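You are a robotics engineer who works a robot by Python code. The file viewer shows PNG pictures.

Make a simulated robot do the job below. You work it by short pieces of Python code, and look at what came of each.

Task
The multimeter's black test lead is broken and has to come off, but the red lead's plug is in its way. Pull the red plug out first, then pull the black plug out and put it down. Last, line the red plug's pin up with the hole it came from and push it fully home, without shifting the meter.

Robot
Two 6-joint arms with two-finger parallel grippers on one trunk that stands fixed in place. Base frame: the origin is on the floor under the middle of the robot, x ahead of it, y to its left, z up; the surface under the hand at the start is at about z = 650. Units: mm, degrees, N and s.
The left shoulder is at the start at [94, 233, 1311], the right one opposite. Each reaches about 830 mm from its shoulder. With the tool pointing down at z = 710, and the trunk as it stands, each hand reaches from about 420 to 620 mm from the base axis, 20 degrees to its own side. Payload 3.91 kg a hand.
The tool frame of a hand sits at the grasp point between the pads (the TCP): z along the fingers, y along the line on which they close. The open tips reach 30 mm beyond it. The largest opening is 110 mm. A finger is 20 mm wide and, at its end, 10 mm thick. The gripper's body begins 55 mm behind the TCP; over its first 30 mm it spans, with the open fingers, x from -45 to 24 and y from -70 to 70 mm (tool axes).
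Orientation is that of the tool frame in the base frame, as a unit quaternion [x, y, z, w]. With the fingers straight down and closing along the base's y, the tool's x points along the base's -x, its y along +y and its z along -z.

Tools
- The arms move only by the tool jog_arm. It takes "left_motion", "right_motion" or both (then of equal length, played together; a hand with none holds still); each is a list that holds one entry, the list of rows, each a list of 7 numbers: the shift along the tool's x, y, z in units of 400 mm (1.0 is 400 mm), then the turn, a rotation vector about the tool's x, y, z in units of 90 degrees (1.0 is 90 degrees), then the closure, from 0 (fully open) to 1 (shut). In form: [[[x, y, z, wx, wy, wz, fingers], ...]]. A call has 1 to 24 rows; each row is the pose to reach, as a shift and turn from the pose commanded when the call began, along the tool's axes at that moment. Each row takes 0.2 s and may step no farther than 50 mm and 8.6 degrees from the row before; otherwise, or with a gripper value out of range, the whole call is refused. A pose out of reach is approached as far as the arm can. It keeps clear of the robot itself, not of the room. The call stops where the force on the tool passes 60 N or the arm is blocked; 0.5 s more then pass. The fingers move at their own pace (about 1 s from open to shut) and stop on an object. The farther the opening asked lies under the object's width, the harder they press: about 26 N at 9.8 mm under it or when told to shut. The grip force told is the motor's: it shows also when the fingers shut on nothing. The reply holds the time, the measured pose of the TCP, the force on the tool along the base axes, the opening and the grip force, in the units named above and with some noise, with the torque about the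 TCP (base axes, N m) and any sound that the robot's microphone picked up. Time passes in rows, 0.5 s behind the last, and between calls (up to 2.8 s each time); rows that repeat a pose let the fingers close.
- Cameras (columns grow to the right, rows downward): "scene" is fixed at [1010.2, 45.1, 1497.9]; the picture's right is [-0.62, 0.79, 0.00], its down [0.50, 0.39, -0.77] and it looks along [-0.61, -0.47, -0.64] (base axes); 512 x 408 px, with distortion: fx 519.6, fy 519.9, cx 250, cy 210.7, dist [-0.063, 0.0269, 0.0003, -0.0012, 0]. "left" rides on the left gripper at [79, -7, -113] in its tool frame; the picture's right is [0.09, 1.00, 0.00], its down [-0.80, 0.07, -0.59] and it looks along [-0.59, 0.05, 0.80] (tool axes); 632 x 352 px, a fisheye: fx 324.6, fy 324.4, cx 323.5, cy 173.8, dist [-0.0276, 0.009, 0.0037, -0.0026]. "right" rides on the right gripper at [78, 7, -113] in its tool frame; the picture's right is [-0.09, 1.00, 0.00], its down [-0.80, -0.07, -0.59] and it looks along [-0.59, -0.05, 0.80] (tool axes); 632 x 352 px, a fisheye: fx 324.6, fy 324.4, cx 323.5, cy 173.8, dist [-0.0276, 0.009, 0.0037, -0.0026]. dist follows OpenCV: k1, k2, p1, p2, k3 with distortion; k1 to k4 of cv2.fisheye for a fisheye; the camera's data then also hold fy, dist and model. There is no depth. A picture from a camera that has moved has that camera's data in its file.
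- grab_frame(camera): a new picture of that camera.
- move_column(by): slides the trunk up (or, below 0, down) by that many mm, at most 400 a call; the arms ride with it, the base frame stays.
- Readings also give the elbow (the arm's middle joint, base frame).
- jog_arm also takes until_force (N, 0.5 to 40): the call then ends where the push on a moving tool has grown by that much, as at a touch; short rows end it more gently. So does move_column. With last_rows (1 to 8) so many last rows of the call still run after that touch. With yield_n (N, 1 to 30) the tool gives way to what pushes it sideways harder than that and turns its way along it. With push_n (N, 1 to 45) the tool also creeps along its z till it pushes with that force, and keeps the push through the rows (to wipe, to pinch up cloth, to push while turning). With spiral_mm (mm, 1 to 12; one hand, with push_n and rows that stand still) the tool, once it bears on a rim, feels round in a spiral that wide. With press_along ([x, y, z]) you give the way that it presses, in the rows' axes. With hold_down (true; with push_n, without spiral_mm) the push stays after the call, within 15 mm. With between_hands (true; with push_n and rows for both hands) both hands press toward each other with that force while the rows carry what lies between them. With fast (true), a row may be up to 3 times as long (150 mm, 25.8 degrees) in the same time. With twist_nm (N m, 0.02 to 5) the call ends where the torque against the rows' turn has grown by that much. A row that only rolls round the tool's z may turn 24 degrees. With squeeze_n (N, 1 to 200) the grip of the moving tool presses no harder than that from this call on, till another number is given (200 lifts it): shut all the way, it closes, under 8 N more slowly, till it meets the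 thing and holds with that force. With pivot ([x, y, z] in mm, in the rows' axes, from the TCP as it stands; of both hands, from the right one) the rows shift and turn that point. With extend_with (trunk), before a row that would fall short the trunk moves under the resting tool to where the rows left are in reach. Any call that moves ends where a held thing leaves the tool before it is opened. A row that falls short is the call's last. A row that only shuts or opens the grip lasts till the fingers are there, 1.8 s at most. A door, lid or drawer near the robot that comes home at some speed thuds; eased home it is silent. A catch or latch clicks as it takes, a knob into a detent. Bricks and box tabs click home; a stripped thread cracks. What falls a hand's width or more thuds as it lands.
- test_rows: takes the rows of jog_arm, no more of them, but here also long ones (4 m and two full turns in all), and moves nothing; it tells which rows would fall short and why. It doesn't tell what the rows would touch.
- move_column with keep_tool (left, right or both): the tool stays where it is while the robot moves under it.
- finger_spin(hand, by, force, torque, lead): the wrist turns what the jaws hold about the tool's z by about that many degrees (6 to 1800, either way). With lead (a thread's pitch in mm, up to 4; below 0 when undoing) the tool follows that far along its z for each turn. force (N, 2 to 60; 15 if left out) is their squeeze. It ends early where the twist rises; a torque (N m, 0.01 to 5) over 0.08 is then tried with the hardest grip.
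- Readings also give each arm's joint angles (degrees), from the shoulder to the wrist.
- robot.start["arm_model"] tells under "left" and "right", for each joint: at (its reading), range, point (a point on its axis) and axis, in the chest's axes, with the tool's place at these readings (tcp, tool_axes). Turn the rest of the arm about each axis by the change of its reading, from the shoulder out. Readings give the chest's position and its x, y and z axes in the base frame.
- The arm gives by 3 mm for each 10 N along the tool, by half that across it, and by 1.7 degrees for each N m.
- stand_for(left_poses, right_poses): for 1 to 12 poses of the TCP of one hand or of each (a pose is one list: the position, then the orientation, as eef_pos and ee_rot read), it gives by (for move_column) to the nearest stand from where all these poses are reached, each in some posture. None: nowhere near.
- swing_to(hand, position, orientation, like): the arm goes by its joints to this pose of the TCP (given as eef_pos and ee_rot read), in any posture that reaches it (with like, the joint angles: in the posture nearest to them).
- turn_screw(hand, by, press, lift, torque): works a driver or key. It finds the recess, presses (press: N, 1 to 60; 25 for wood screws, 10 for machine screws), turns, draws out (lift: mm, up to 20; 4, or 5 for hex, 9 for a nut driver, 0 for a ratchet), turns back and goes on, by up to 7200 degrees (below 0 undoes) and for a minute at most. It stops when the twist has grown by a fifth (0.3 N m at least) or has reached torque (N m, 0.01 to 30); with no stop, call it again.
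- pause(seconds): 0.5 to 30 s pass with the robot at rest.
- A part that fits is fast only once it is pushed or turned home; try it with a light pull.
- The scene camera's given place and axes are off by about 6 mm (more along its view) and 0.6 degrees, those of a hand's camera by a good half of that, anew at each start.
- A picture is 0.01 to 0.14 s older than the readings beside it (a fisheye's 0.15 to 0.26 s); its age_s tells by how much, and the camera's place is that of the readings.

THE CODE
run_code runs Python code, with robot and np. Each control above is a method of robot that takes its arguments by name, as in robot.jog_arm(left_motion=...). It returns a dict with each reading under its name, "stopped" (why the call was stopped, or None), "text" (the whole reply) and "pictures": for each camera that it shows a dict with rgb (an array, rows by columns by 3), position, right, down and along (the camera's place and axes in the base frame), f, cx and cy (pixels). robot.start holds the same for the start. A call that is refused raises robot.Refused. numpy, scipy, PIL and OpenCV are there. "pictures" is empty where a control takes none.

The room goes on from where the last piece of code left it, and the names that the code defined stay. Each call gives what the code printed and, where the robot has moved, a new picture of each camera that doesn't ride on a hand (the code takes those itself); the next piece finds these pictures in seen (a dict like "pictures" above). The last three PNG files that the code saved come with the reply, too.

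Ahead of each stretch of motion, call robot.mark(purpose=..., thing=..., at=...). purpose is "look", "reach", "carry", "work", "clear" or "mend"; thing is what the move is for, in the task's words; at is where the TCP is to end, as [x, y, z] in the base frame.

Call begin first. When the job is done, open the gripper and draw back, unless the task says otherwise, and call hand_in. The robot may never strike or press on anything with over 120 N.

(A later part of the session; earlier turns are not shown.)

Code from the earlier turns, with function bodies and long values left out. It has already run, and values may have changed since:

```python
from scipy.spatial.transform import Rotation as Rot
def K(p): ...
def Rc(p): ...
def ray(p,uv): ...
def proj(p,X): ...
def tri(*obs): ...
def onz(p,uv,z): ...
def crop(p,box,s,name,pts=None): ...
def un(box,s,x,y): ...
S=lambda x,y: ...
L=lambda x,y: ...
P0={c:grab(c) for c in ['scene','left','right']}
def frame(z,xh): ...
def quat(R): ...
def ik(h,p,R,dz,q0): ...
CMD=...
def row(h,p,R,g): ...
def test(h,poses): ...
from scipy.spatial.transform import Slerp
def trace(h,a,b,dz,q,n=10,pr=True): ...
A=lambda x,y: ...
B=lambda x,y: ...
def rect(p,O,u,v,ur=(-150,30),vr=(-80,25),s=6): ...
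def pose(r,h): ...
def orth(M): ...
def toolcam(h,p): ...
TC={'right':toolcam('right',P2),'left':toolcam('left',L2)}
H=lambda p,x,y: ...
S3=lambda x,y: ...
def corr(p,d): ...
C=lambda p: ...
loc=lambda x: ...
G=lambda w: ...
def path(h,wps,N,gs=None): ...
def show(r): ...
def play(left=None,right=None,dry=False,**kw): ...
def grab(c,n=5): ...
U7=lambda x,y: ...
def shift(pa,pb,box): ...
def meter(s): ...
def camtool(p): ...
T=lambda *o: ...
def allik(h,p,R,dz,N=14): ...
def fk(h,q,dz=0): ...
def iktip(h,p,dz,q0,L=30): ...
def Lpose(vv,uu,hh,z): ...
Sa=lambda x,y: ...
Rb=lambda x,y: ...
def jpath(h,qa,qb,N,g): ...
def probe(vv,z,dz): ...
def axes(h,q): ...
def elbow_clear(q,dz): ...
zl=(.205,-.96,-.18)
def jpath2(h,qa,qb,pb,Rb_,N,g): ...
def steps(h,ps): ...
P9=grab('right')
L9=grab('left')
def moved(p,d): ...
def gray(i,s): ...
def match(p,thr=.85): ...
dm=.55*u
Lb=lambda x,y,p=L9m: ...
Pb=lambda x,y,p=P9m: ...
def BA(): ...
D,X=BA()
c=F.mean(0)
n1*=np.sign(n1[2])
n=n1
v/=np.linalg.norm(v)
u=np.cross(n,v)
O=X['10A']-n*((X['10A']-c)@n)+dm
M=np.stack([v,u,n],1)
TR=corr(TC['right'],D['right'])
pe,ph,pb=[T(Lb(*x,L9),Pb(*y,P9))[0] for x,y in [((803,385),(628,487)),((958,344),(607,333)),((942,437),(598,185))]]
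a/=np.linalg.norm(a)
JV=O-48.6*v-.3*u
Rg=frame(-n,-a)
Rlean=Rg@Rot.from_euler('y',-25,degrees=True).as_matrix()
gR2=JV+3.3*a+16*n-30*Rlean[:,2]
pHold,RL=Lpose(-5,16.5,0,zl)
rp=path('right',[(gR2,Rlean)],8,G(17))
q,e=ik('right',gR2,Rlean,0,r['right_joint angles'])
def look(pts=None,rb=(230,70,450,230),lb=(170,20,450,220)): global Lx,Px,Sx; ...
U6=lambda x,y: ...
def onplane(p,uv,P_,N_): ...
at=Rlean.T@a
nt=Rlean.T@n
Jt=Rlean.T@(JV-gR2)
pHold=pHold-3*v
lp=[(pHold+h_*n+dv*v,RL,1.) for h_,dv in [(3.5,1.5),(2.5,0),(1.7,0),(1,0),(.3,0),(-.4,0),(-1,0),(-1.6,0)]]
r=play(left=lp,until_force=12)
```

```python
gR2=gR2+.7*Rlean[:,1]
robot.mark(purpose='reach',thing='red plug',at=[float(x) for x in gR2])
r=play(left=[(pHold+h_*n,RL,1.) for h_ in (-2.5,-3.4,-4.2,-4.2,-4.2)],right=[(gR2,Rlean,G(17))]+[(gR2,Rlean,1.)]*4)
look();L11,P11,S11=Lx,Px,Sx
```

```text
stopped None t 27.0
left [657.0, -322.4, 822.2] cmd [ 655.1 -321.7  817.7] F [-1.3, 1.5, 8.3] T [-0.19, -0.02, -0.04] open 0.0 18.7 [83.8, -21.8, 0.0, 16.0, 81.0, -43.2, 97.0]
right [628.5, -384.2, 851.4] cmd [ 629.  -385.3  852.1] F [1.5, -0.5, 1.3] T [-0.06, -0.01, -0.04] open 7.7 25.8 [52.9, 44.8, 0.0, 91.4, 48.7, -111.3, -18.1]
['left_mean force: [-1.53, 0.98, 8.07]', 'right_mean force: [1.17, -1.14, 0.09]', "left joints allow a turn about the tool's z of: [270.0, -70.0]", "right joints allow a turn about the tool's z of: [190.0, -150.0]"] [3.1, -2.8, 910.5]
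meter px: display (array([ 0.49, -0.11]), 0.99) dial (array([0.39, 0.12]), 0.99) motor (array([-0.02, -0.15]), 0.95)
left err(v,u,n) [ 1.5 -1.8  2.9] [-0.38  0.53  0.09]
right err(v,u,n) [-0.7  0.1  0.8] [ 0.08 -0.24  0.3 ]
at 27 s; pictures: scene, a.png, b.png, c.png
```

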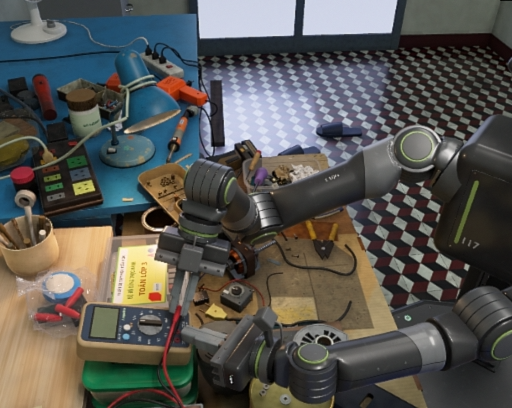

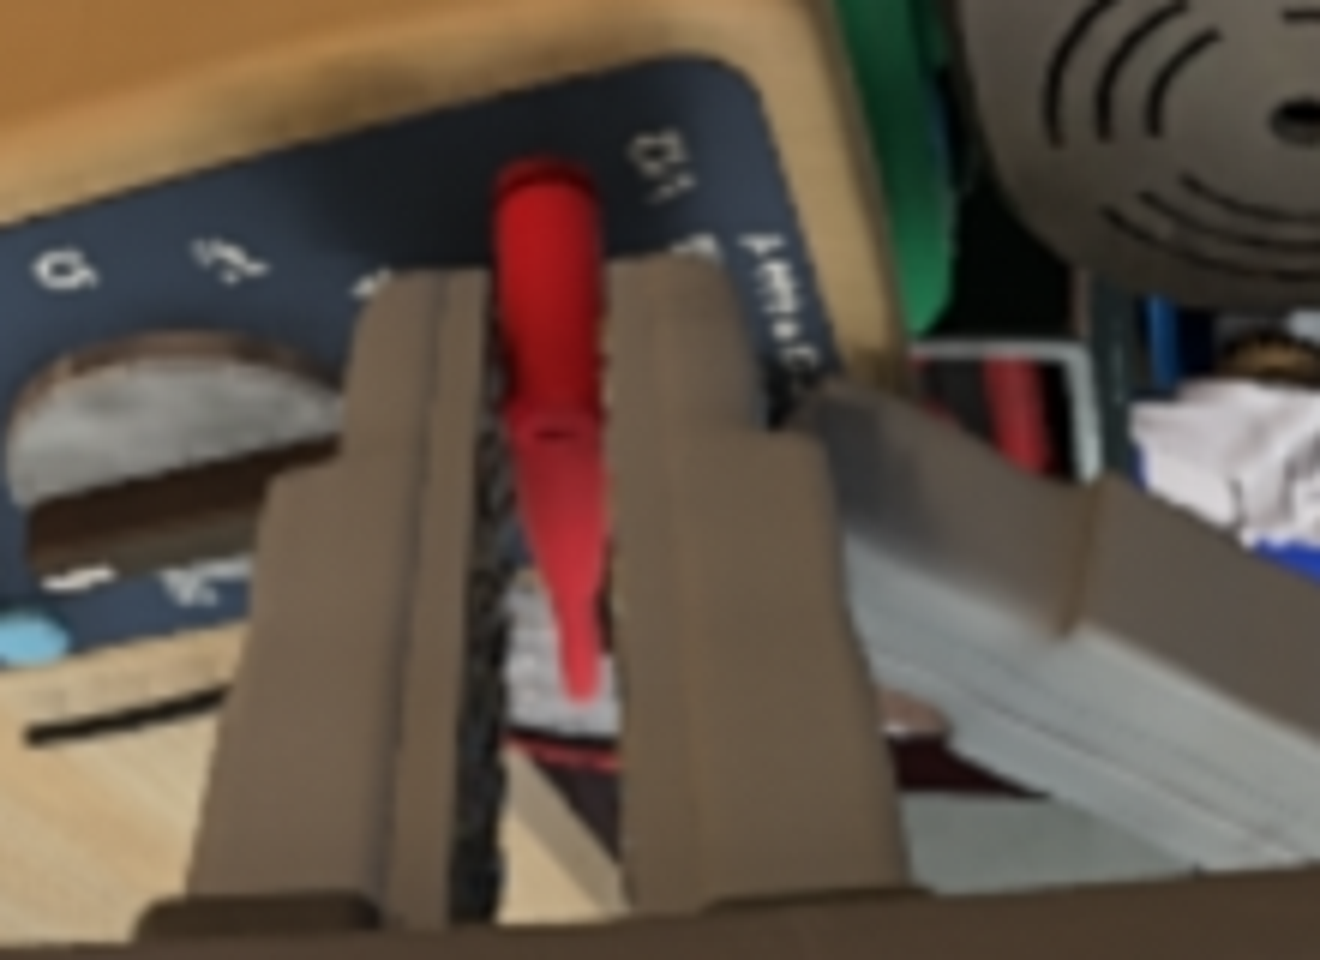

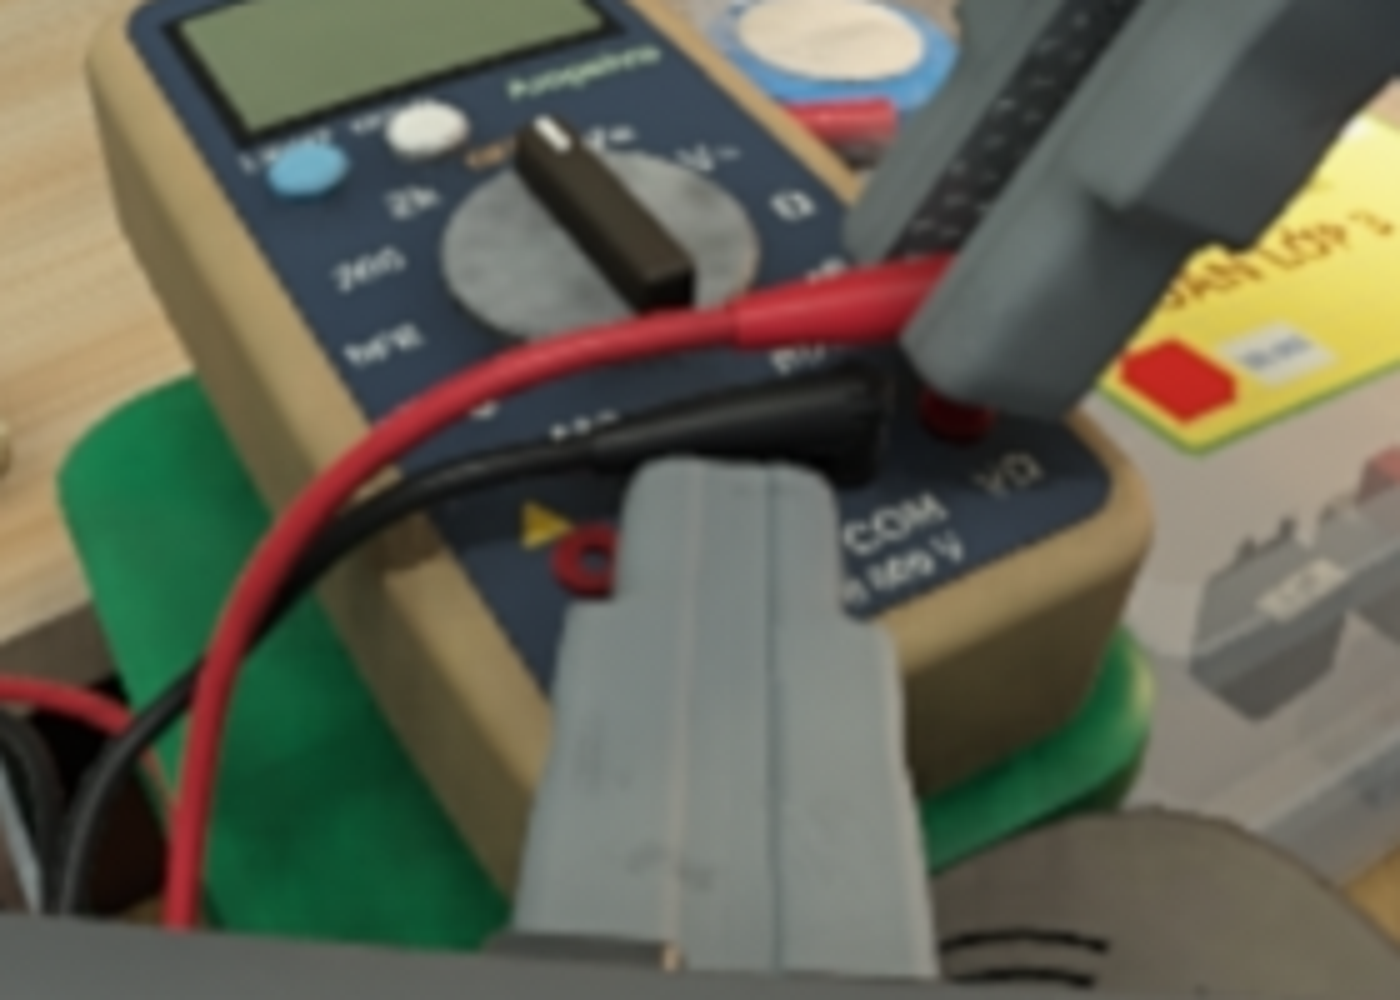

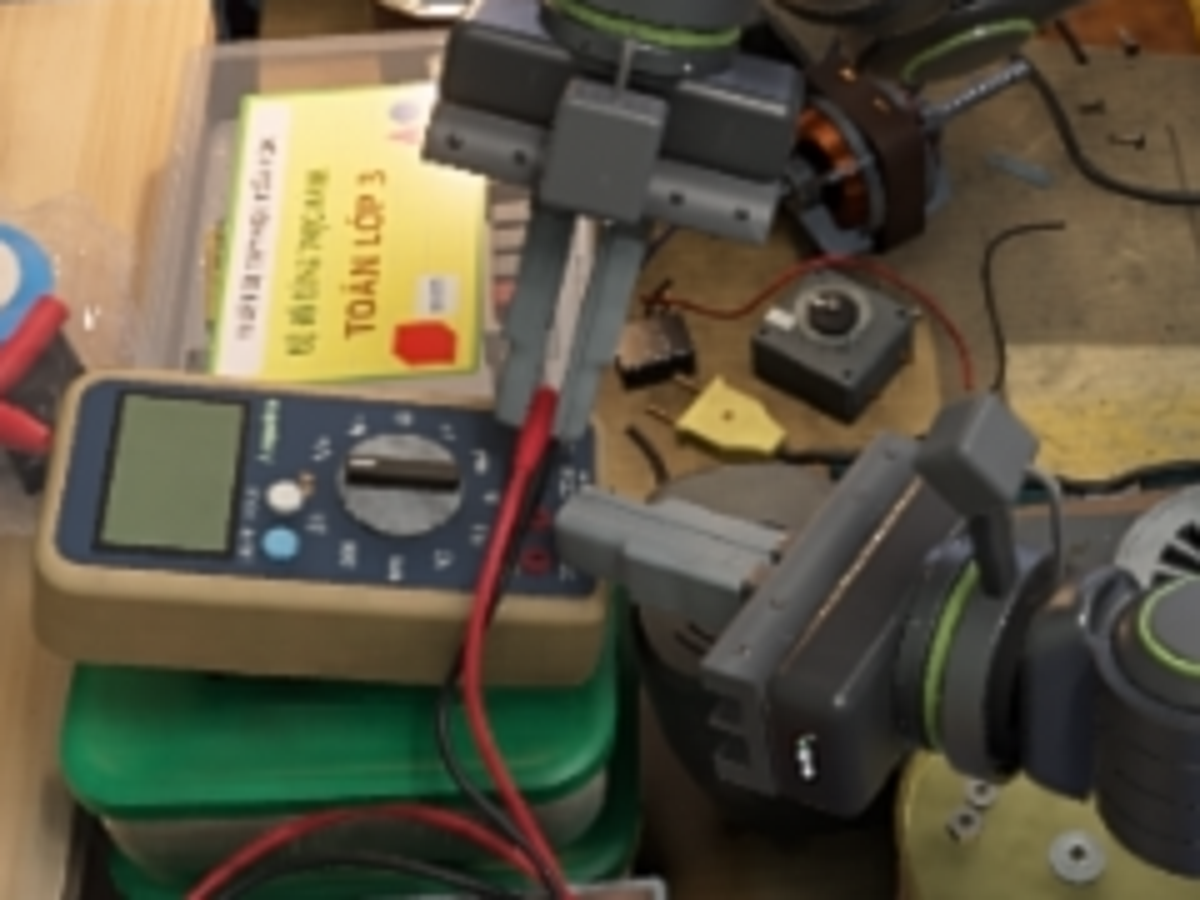

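```python
HOME=camtool(P11)
robot.mark(purpose='work',thing='red plug',at=[float(x) for x in gR2+26*n])
r=play(left=[(pHold+h_*n,RL,1.) for h_ in (-5,-6,-6.7,-7,-7,-7)],right=[(gR2+d*n,Rlean,1.) for d in (.5,1.5,3,4.5,6,7)])
look()
```

```text
stopped None t 28.9
left [657.2, -322.4, 821.7] cmd [ 655.5 -322.2  815. ] F [-1.6, 1.7, 12.2] T [-0.33, -0.07, -0.07] open 0.0 18.3 [85.1, -21.7, 0.0, 13.2, 84.1, -42.8, 94.1]
right [628.4, -382.7, 860.0] cmd [ 627.9 -384.2  858.9] F [-0.1, -0.4, -0.5] T [-0.01, 0.01, 0.01] open 7.7 26.7 [53.7, 44.9, 0.0, 91.2, 49.0, -112.0, -18.0]
["left joints allow a turn about the tool's z of: [270.0, -80.0]", "right joints allow a turn about the tool's z of: [190.0, -150.0]", 'heard: pop'] [2.7, -2.0, 910.9]
meter px: display (array([ 0.01, -0.22]), 0.98) dial (array([-0.12,  0.07]), 0.99) motor (array([-0.05, -0.13]), 0.96)
left err(v,u,n) [ 1.9 -1.6  5.8] [-0.18  0.83  0.1 ]
right err(v,u,n) [ 1.5 -0.5  0. ] [ 0.08 -0.2   0.16]
at 29 s; pictures: scene, a.png, b.png, c.png
```

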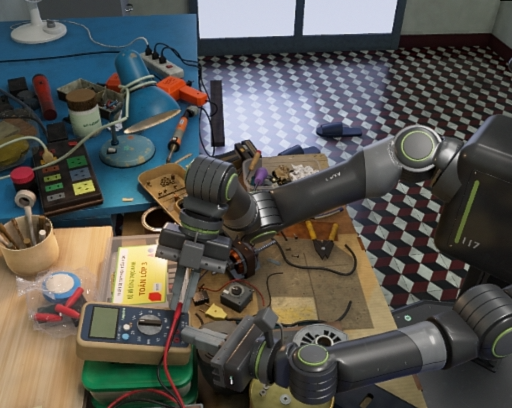

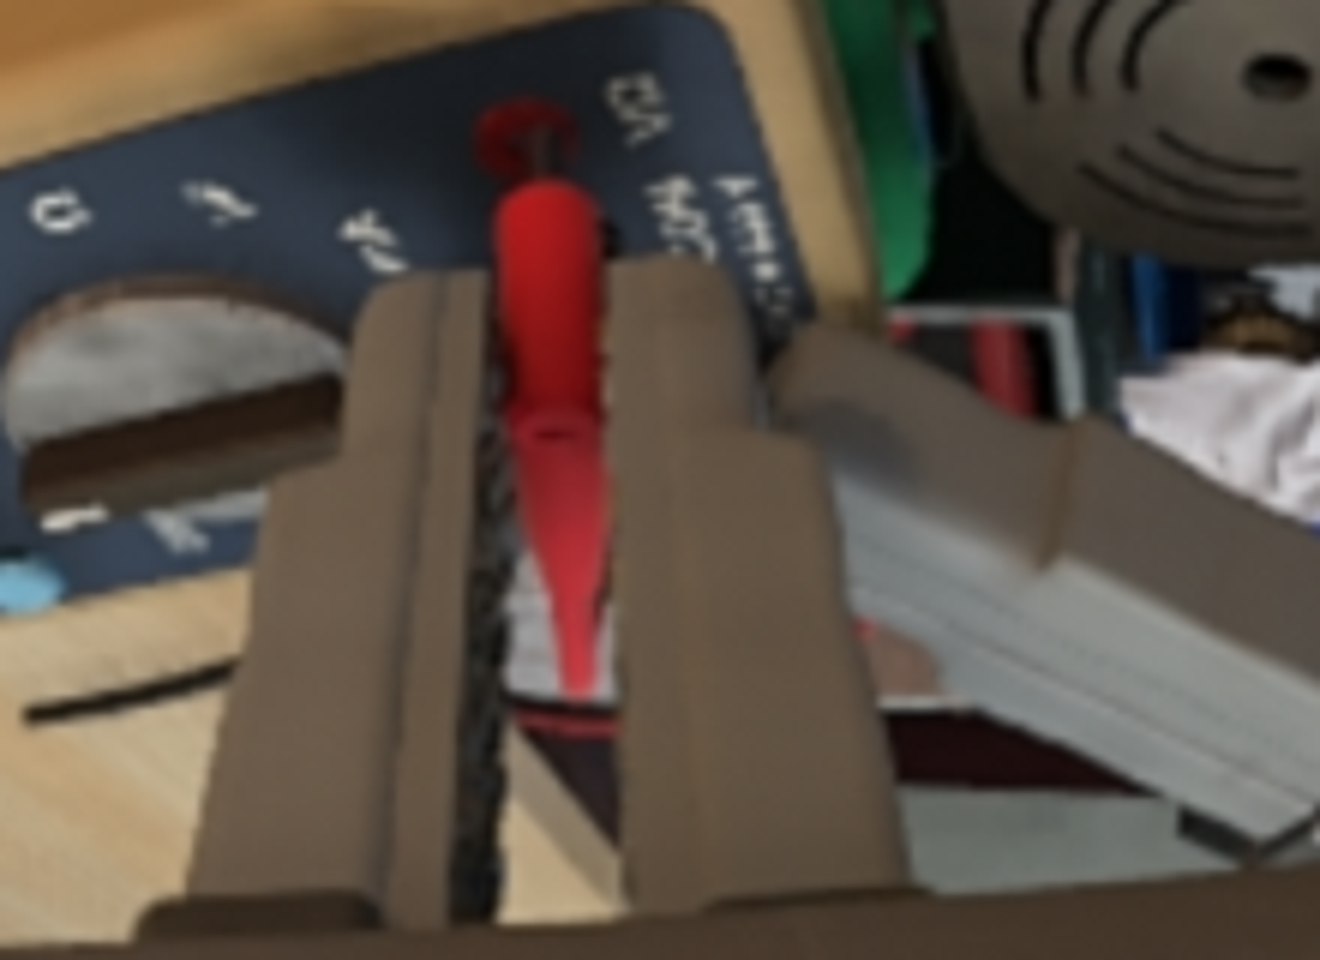

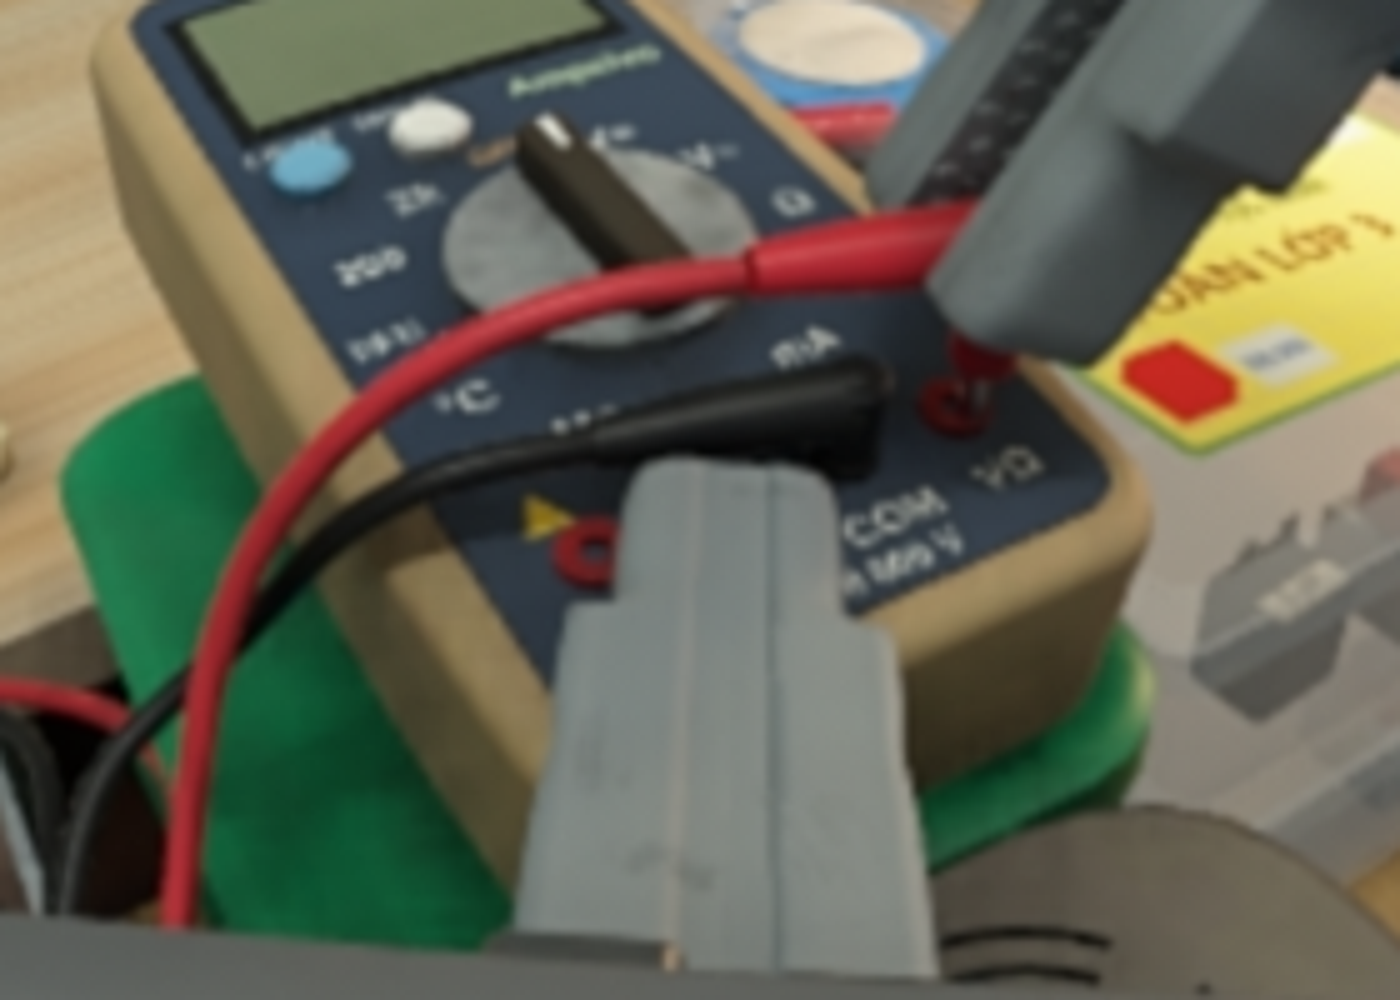

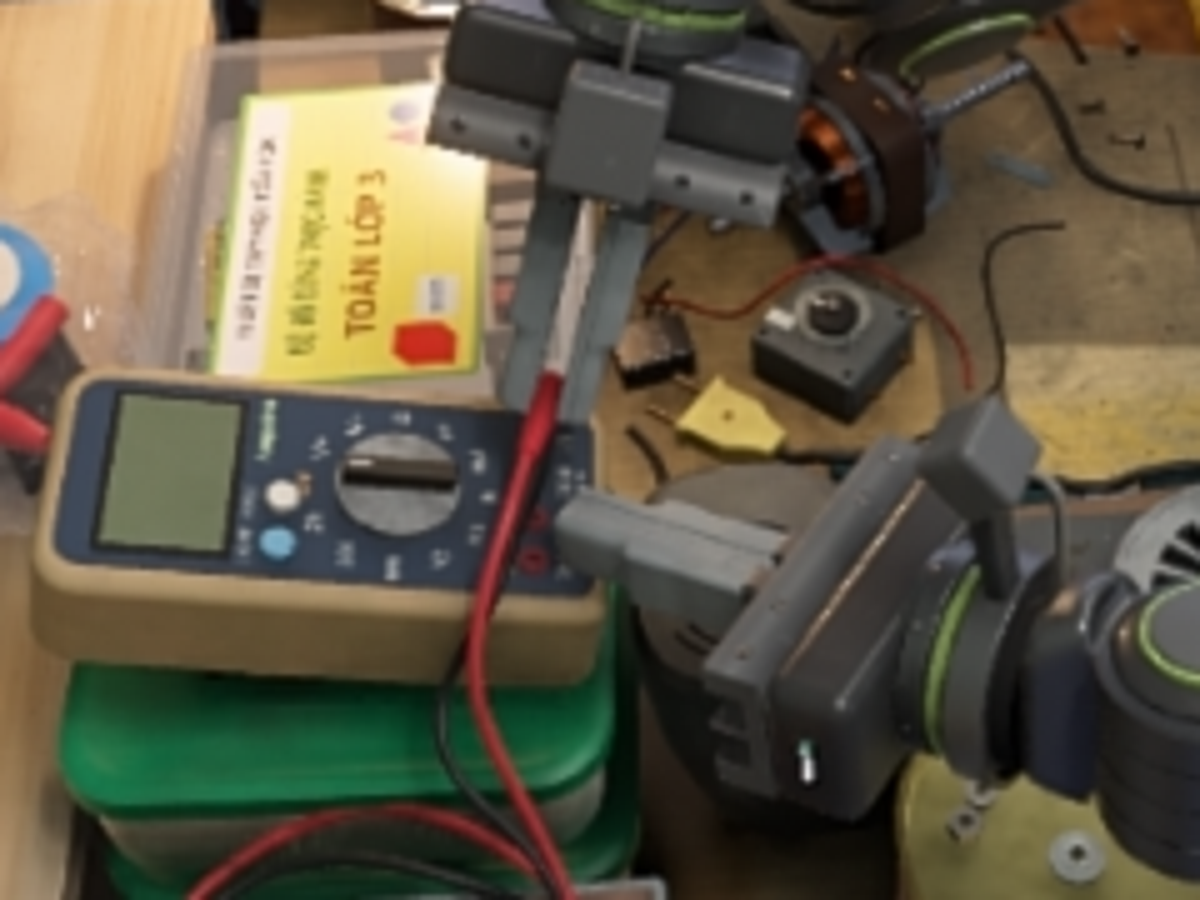

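```python
L12,P12=Lx,Px
r=play(right=[(gR2+d*n,Rlean,1.) for d in (11,16,21,25)])
look();L13,P13=Lx,Px
```

```text
stopped None t 30.0
left [656.5, -321.9, 820.8] cmd [ 655.5 -322.2  815. ] F [-1.1, 1.6, 11.0] T [-0.34, -0.06, 0.01] open 0.0 18.6 [85.1, -21.7, 0.0, 13.2, 84.0, -42.8, 94.1]
right [625.6, -382.3, 876.1] cmd [ 625.2 -381.3  876.4] F [-0.3, -0.2, 0.1] T [0.01, -0.02, 0.0] open 7.7 26.4 [55.9, 45.3, 0.0, 90.9, 49.5, -113.9, -17.5]
["right joints allow a turn about the tool's z of: [190.0, -150.0]"] [2.8, -2.0, 910.9]
meter px: display (array([-0.45, -0.2 ]), 0.98) dial (array([-0.56,  0.09]), 0.99) motor (array([-0.04, -0.13]), 0.96)
left err(v,u,n) [ 2.1 -1.6  5.7] [-0.16  0.79  0.1 ]
right err(v,u,n) [-0.5  0.  -0.4] [-0.01 -0.27  0.17]
at 30 s; pictures: scene, a.png, b.png, c.png
```

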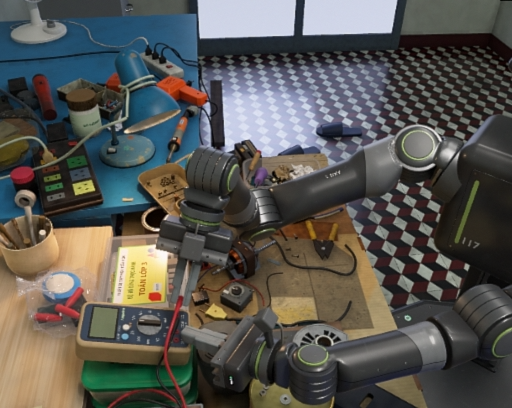

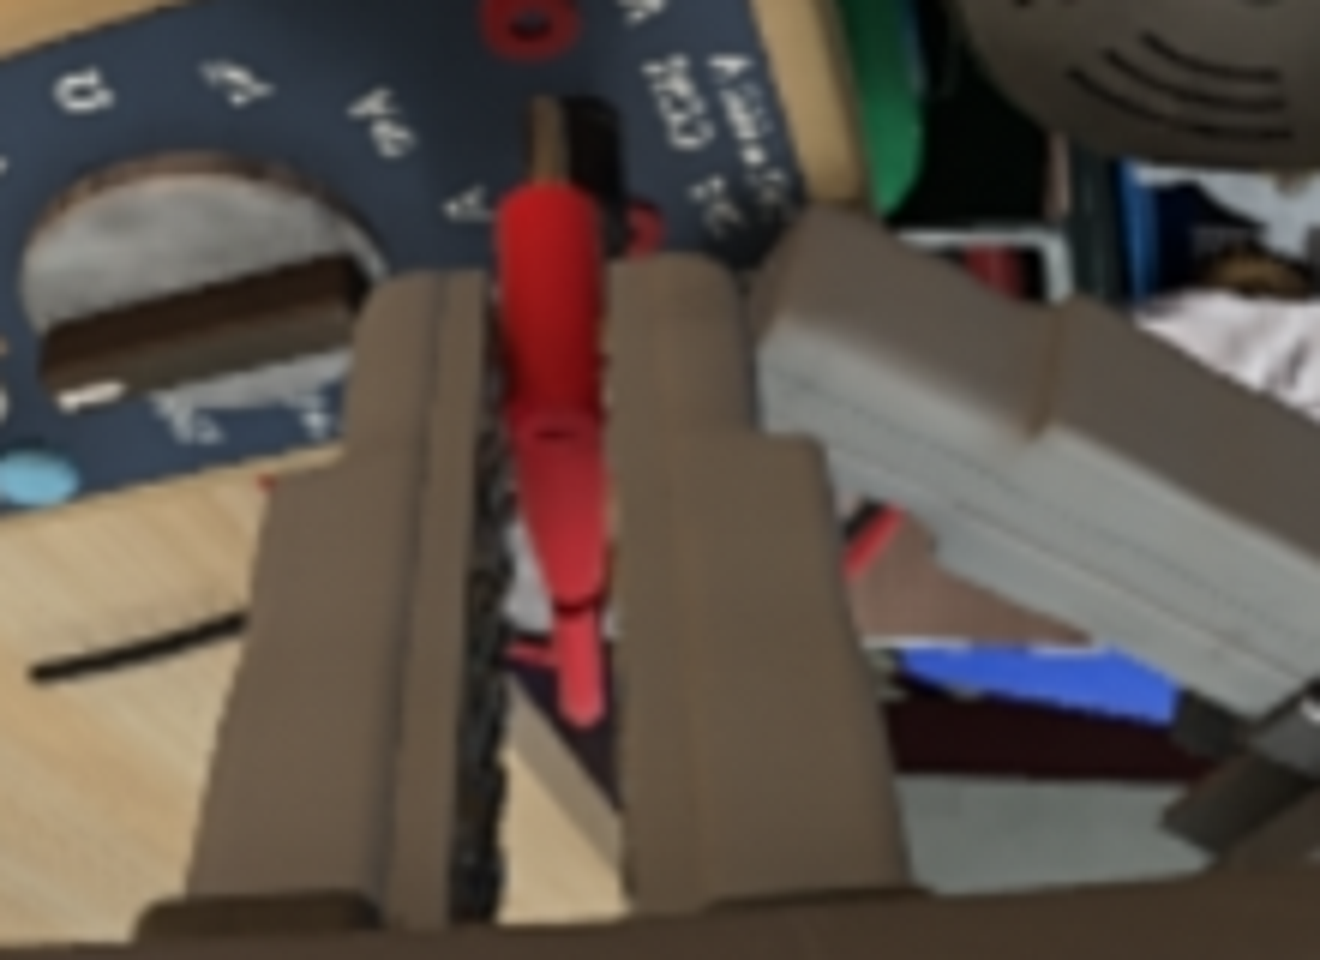

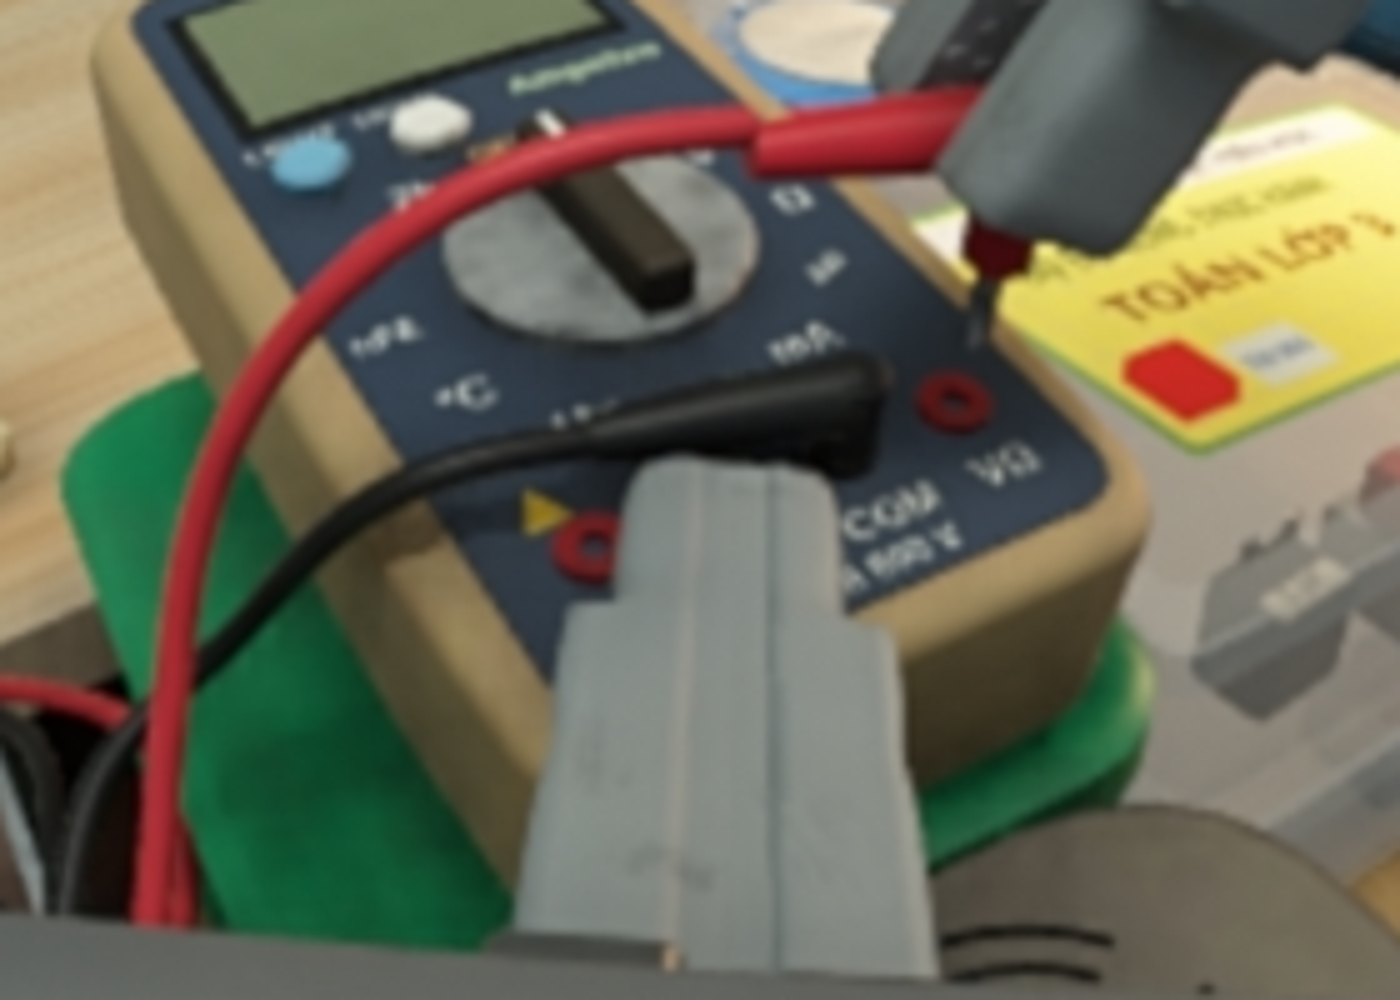

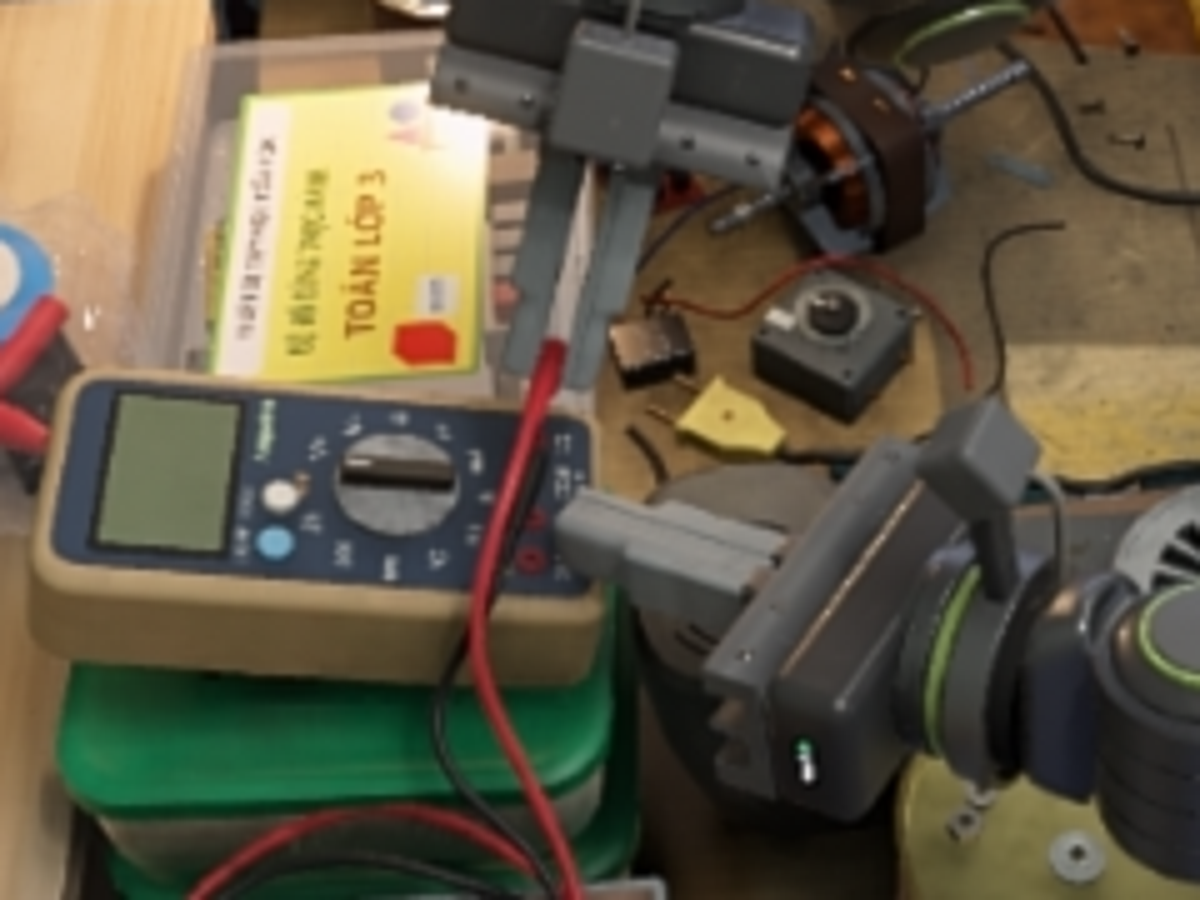

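```python
U5=lambda x,y:un((170,20),5,x,y)
Bt=np.array([9.3,0,42.1])
tip=onplane(TR,U6(543,106),Bt,at);print('pin tip',tip,(tip-Bt)@nt, 'base',onplane(TR,U6(546,208),Bt,at))
print('hole',T((P13,U6(531,22)),(L13,U5(955,401))),JV)
qL=np.array(r['left_joint angles']);qR=np.array(r['right_joint angles'])
def hand(Bw,phi,psi,azl,yaw=0):
    Q=Rot.from_rotvec([0,0,np.radians(yaw)]).as_matrix()@Rot.from_rotvec(a*np.radians(phi)).as_matrix()
    Rr=Q@Rlean@Rot.from_euler('y',-psi,degrees=True).as_matrix();b=Rr@nt
    zz=np.array([np.cos(np.radians(azl)),np.sin(np.radians(azl)),0]);zz[2]=-(zz@b)/b[2]
    Rl=frame(zz,b);Bw=np.array(Bw,float)
    return (Bw-Rl@[1.5,0,3],Rl),(Bw-Rr@Bt,Rr)
for Bw in [(655,-305,835),(655,-305,845),(660,-295,840)]:
  for phi in [5,13]:
    for psi in [0,5]:
        (pl,Rl),(pr,Rr)=hand(Bw,phi,psi,-75)
        q1,e1=ik('right',pr,Rr,0,qR);q2,e2=ik('left',pl,Rl,0,qL)
        print(Bw,phi,psi,(Rr@nt).round(2),q1,e1,elbow_clear(q1,0),q2,e2,'low',(pl+Rl@[-45,0,-110]).round(),'tip',loc(pl+Rl@[-10,0,30]))
```

```text
pin tip [14.3 -0.  52.8] -11.810584629995649 base [ 9.2 -0.1 41.9]
hole (array([ 644.1, -387.2,  812.1]), [0.3, 0.3]) [ 643.75286668 -387.9071383   810.4800555 ]
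(655, -305, 835) 5 0 [-0.11  0.09  0.99] [  59.4   35.2    0.    89.6   45.7 -115.   -12.5] 11.5 (array([ 385., -390.,  805.]), [48, 86]) [ 69.7 -22.9   0.   32.6  90.2 -40.2  90.1] 0.0 low [ 631. -201.  776.] tip [ 4.2 22.1 21.9]
(655, -305, 835) 5 5 [-0.18  0.04  0.98] [  58.    36.4    0.    92.5   47.6 -113.6  -10.8] 0.0 (array([ 379., -398.,  801.]), [41, 76]) [ 69.8 -22.8   0.   33.5  87.  -40.4  88.5] 0.0 low [ 634. -198.  779.] tip [ 5.2 22.  21.2]
(655, -305, 835) 13 0 [-0.03 -0.03  1.  ] [  61.1   37.     0.    83.6   53.  -115.    -9.9] 7.3 (array([ 386., -397.,  818.]), [57, 83]) [ 70.5 -22.7   0.   36.5  74.2 -42.4 107.7] 0.0 low [ 627. -194.  791.] tip [ 4.5 24.3 18.5]
(655, -305, 835) 13 5 [-0.11 -0.08  0.99] [  59.    38.5    0.    86.9   55.5 -112.2   -8.1] 0.0 (array([ 377., -407.,  811.]), [46, 68]) [ 70.8 -22.6   0.   36.8  71.8 -43.  105.4] 0.0 low [ 631. -192.  794.] tip [ 5.5 24.3 17.9]
(655, -305, 845) 5 0 [-0.11  0.09  0.99] [  60.4   35.7    0.    89.2   46.4 -115.   -12.3] 14.0 (array([ 387., -391.,  811.]), [54, 87]) [ 70.1 -22.8   0.   34.   88.5 -40.1  92.7] 0.0 low [ 631. -201.  786.] tip [ 4.2 19.9 31.6]
(655, -305, 845) 5 5 [-0.18  0.04  0.98] [  59.4   36.6    0.    91.9   47.9 -114.4  -10.6] 0.0 (array([ 382., -397.,  808.]), [48, 79]) [ 70.2 -22.8   0.   34.8  85.3 -40.4  90.9] 0.0 low [ 634. -198.  789.] tip [ 5.1 19.8 31. ]
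(655, -305, 845) 13 0 [-0.03 -0.03  1.  ] [  62.1   37.4    0.    83.2   53.6 -115.    -9.7] 9.8 (array([ 388., -397.,  824.]), [63, 84]) [ 71.1 -22.6   0.   37.4  73.1 -42.6 109.8] 0.0 low [ 627. -194.  801.] tip [ 4.5 22.1 28.3]
(655, -305, 845) 13 5 [-0.11 -0.08  0.99] [  60.4   38.7    0.    86.2   55.8 -113.    -8. ] 0.0 (array([ 381., -406.,  819.]), [53, 72]) [ 71.5 -22.5   0.   37.7  70.7 -43.3 107.3] 0.0 low [ 631. -192.  804.] tip [ 5.5 22.1 27.7]
(660, -295, 840) 5 0 [-0.11  0.09  0.99] [  60.7   33.7    0.    88.6   44.2 -115.   -12.6] 13.3 (array([ 391., -380.,  808.]), [55, 98]) [ 69.3 -21.9   0.   34.4  88.9 -41.2  92.3] 0.0 low [ 636. -191.  781.] tip [14.8 24.6 27.6]
(660, -295, 840) 5 5 [-0.18  0.04  0.98] [  59.5   34.6    0.    91.5   45.9 -114.3  -10.9] 0.0 (array([ 386., -386.,  804.]), [49, 90]) [ 69.4 -21.8   0.   35.2  85.8 -41.4  90.5] 0.0 low [ 639. -188.  784.] tip [15.7 24.5 27. ]
(660, -295, 840) 13 0 [-0.03 -0.03  1.  ] [  62.3   35.5    0.    82.7   51.6 -115.    -9.8] 8.9 (array([ 392., -387.,  821.]), [64, 94]) [ 70.2 -21.7   0.   37.9  73.7 -43.6 109.1] 0.0 low [ 632. -184.  796.] tip [15.  26.8 24.3]
(660, -295, 840) 13 5 [-0.11 -0.08  0.99] [  60.5   36.9    0.    86.    53.9 -112.8   -8. ] 0.0 (array([ 385., -397.,  815.]), [54, 81]) [ 70.6 -21.6   0.   38.2  71.4 -44.3 106.6] 0.0 low [ 636. -182.  799.] tip [16.  26.8 23.7]
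at 30 s; pictures: none, as the robot has not moved
```

```python
(pl,Rl),(pr,Rr)=hand((665,-298,838),10,6,-80);bb=Rr@nt
q1,e1=ik('right',pr,Rr,0,qR);q2,e2=ik('left',pl,Rl,0,qL);print(q1,e1,q2,e2)
sl=Slerp([0,1],Rot.from_matrix([Rlean,Rr]));Rm=sl(.35).as_matrix();Rn=sl(.9).as_matrix()
wps=[(O-32*v+3*u+38*n-Rm@Bt,Rm),(pl+Rl@[8,8,48]-Rn@Bt,Rn),(pl+Rl@[7,0,25]-Rr@Bt,Rr),(pr+4*bb,Rr)]
rp=path('right',wps,14)
lp=path('left',[(pHold+6*n,RL),(pl,Rl)],7);lp=[(p,R_,1. if i<3 else G(26)) for i,(p,R_,g_) in enumerate(lp+[lp[-1]]*7)]
for (p,R_,_),(p2,R2,_) in zip(rp,lp): print(loc(p+R_@Bt),(R2.T@(p+R_@Bt-p2)).round(),loc(p2+R2@[-10,0,30]))
txt=play(left=lp,right=rp,dry=True);print(steps('left',lp),steps('right',rp),txt)
if 'every row' in txt:
    robot.mark(purpose='carry',thing='red plug',at=[float(x) for x in pr])
    r=play(left=lp,right=rp);look()
```

```text
[  59.7   36.5    0.    87.5   51.3 -111.6   -9.7] 0.0 [ 78.5 -19.3   0.   22.   90.2 -46.7  88.2] 0.0
[-45.3   0.8  29.7] [31. 22. 50.] [-8.6 16.3 -1.3]
[-40.9   1.3  33.9] [28. 19. 48.] [-8.2 16.4  5.2]
[-35.4   2.2  37.2] [25. 16. 47.] [-6.5 16.7  9.8]
[-28.6   3.8  38. ] [21. 13. 48.] [-2.5 17.6 14.3]
[-20.1   5.   36.8] [15. 11. 49.] [ 3.5 19.2 17.9]
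[-11.    6.7  35.3] [10.  9. 50.] [10.2 20.8 20.2]
[-3.   9.9 35.3] [ 8.  8. 47.] [15.6 22.1 21.5]
[ 3.8 14.  36.5] [ 8.  4. 40.] [15.6 22.1 21.5]
[10.5 18.8 37.8] [ 7.  2. 32.] [15.6 22.1 21.5]
[16.2 23.8 39.2] [ 7. -0. 25.] [15.6 22.1 21.5]
[20.6 28.8 40.2] [ 7. -1. 18.] [15.6 22.1 21.5]
[24.1 33.6 40.9] [ 6. -1. 12.] [15.6 22.1 21.5]
[26.7 38.  41.6] [ 6. -1.  7.] [15.6 22.1 21.5]
[28.6 41.5 42. ] [ 5. -0.  3.] [15.6 22.1 21.5]
(np.float64(7.437124957183126), np.float64(2.42772202914831)) (np.float64(8.351183244174992), np.float64(1.936119250163711)) every row is in reach
stopped None t 33.9
left [666.0, -294.7, 836.1] cmd [ 664.7 -295.   836.6] F [-0.4, 0.2, 0.1] T [0.0, 0.02, 0.0] open 25.9 0.1 [77.7, -19.5, 0.0, 23.6, 89.1, -46.6, 89.2]
right [650.4, -306.0, 881.9] cmd [ 650.3 -304.8  882.2] F [-1.1, -0.1, -0.3] T [-0.01, -0.01, -0.02] open 7.7 26.0 [60.0, 37.0, 0.0, 88.1, 51.8, -112.2, -9.3]
["left joints allow a turn about the tool's z of: [260.0, -80.0]", "right joints allow a turn about the tool's z of: [180.0, -160.0]"] [5.0, -2.9, 909.4]
meter px: display (array([-0.94, -0.29]), 0.97) dial (array([-1.21, -0.18]), 0.97) motor (array([ 9.03, -3.8 ]), 0.43)
left err(v,u,n) [ 0.8 -0.5 -1.1] [ 0.02 -0.06 -0.14]
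right err(v,u,n) [1.9 0.6 0.2] [ 0.02 -0.13 -0.01]
at 34 s; pictures: scene, a.png, b.png, c.png
```

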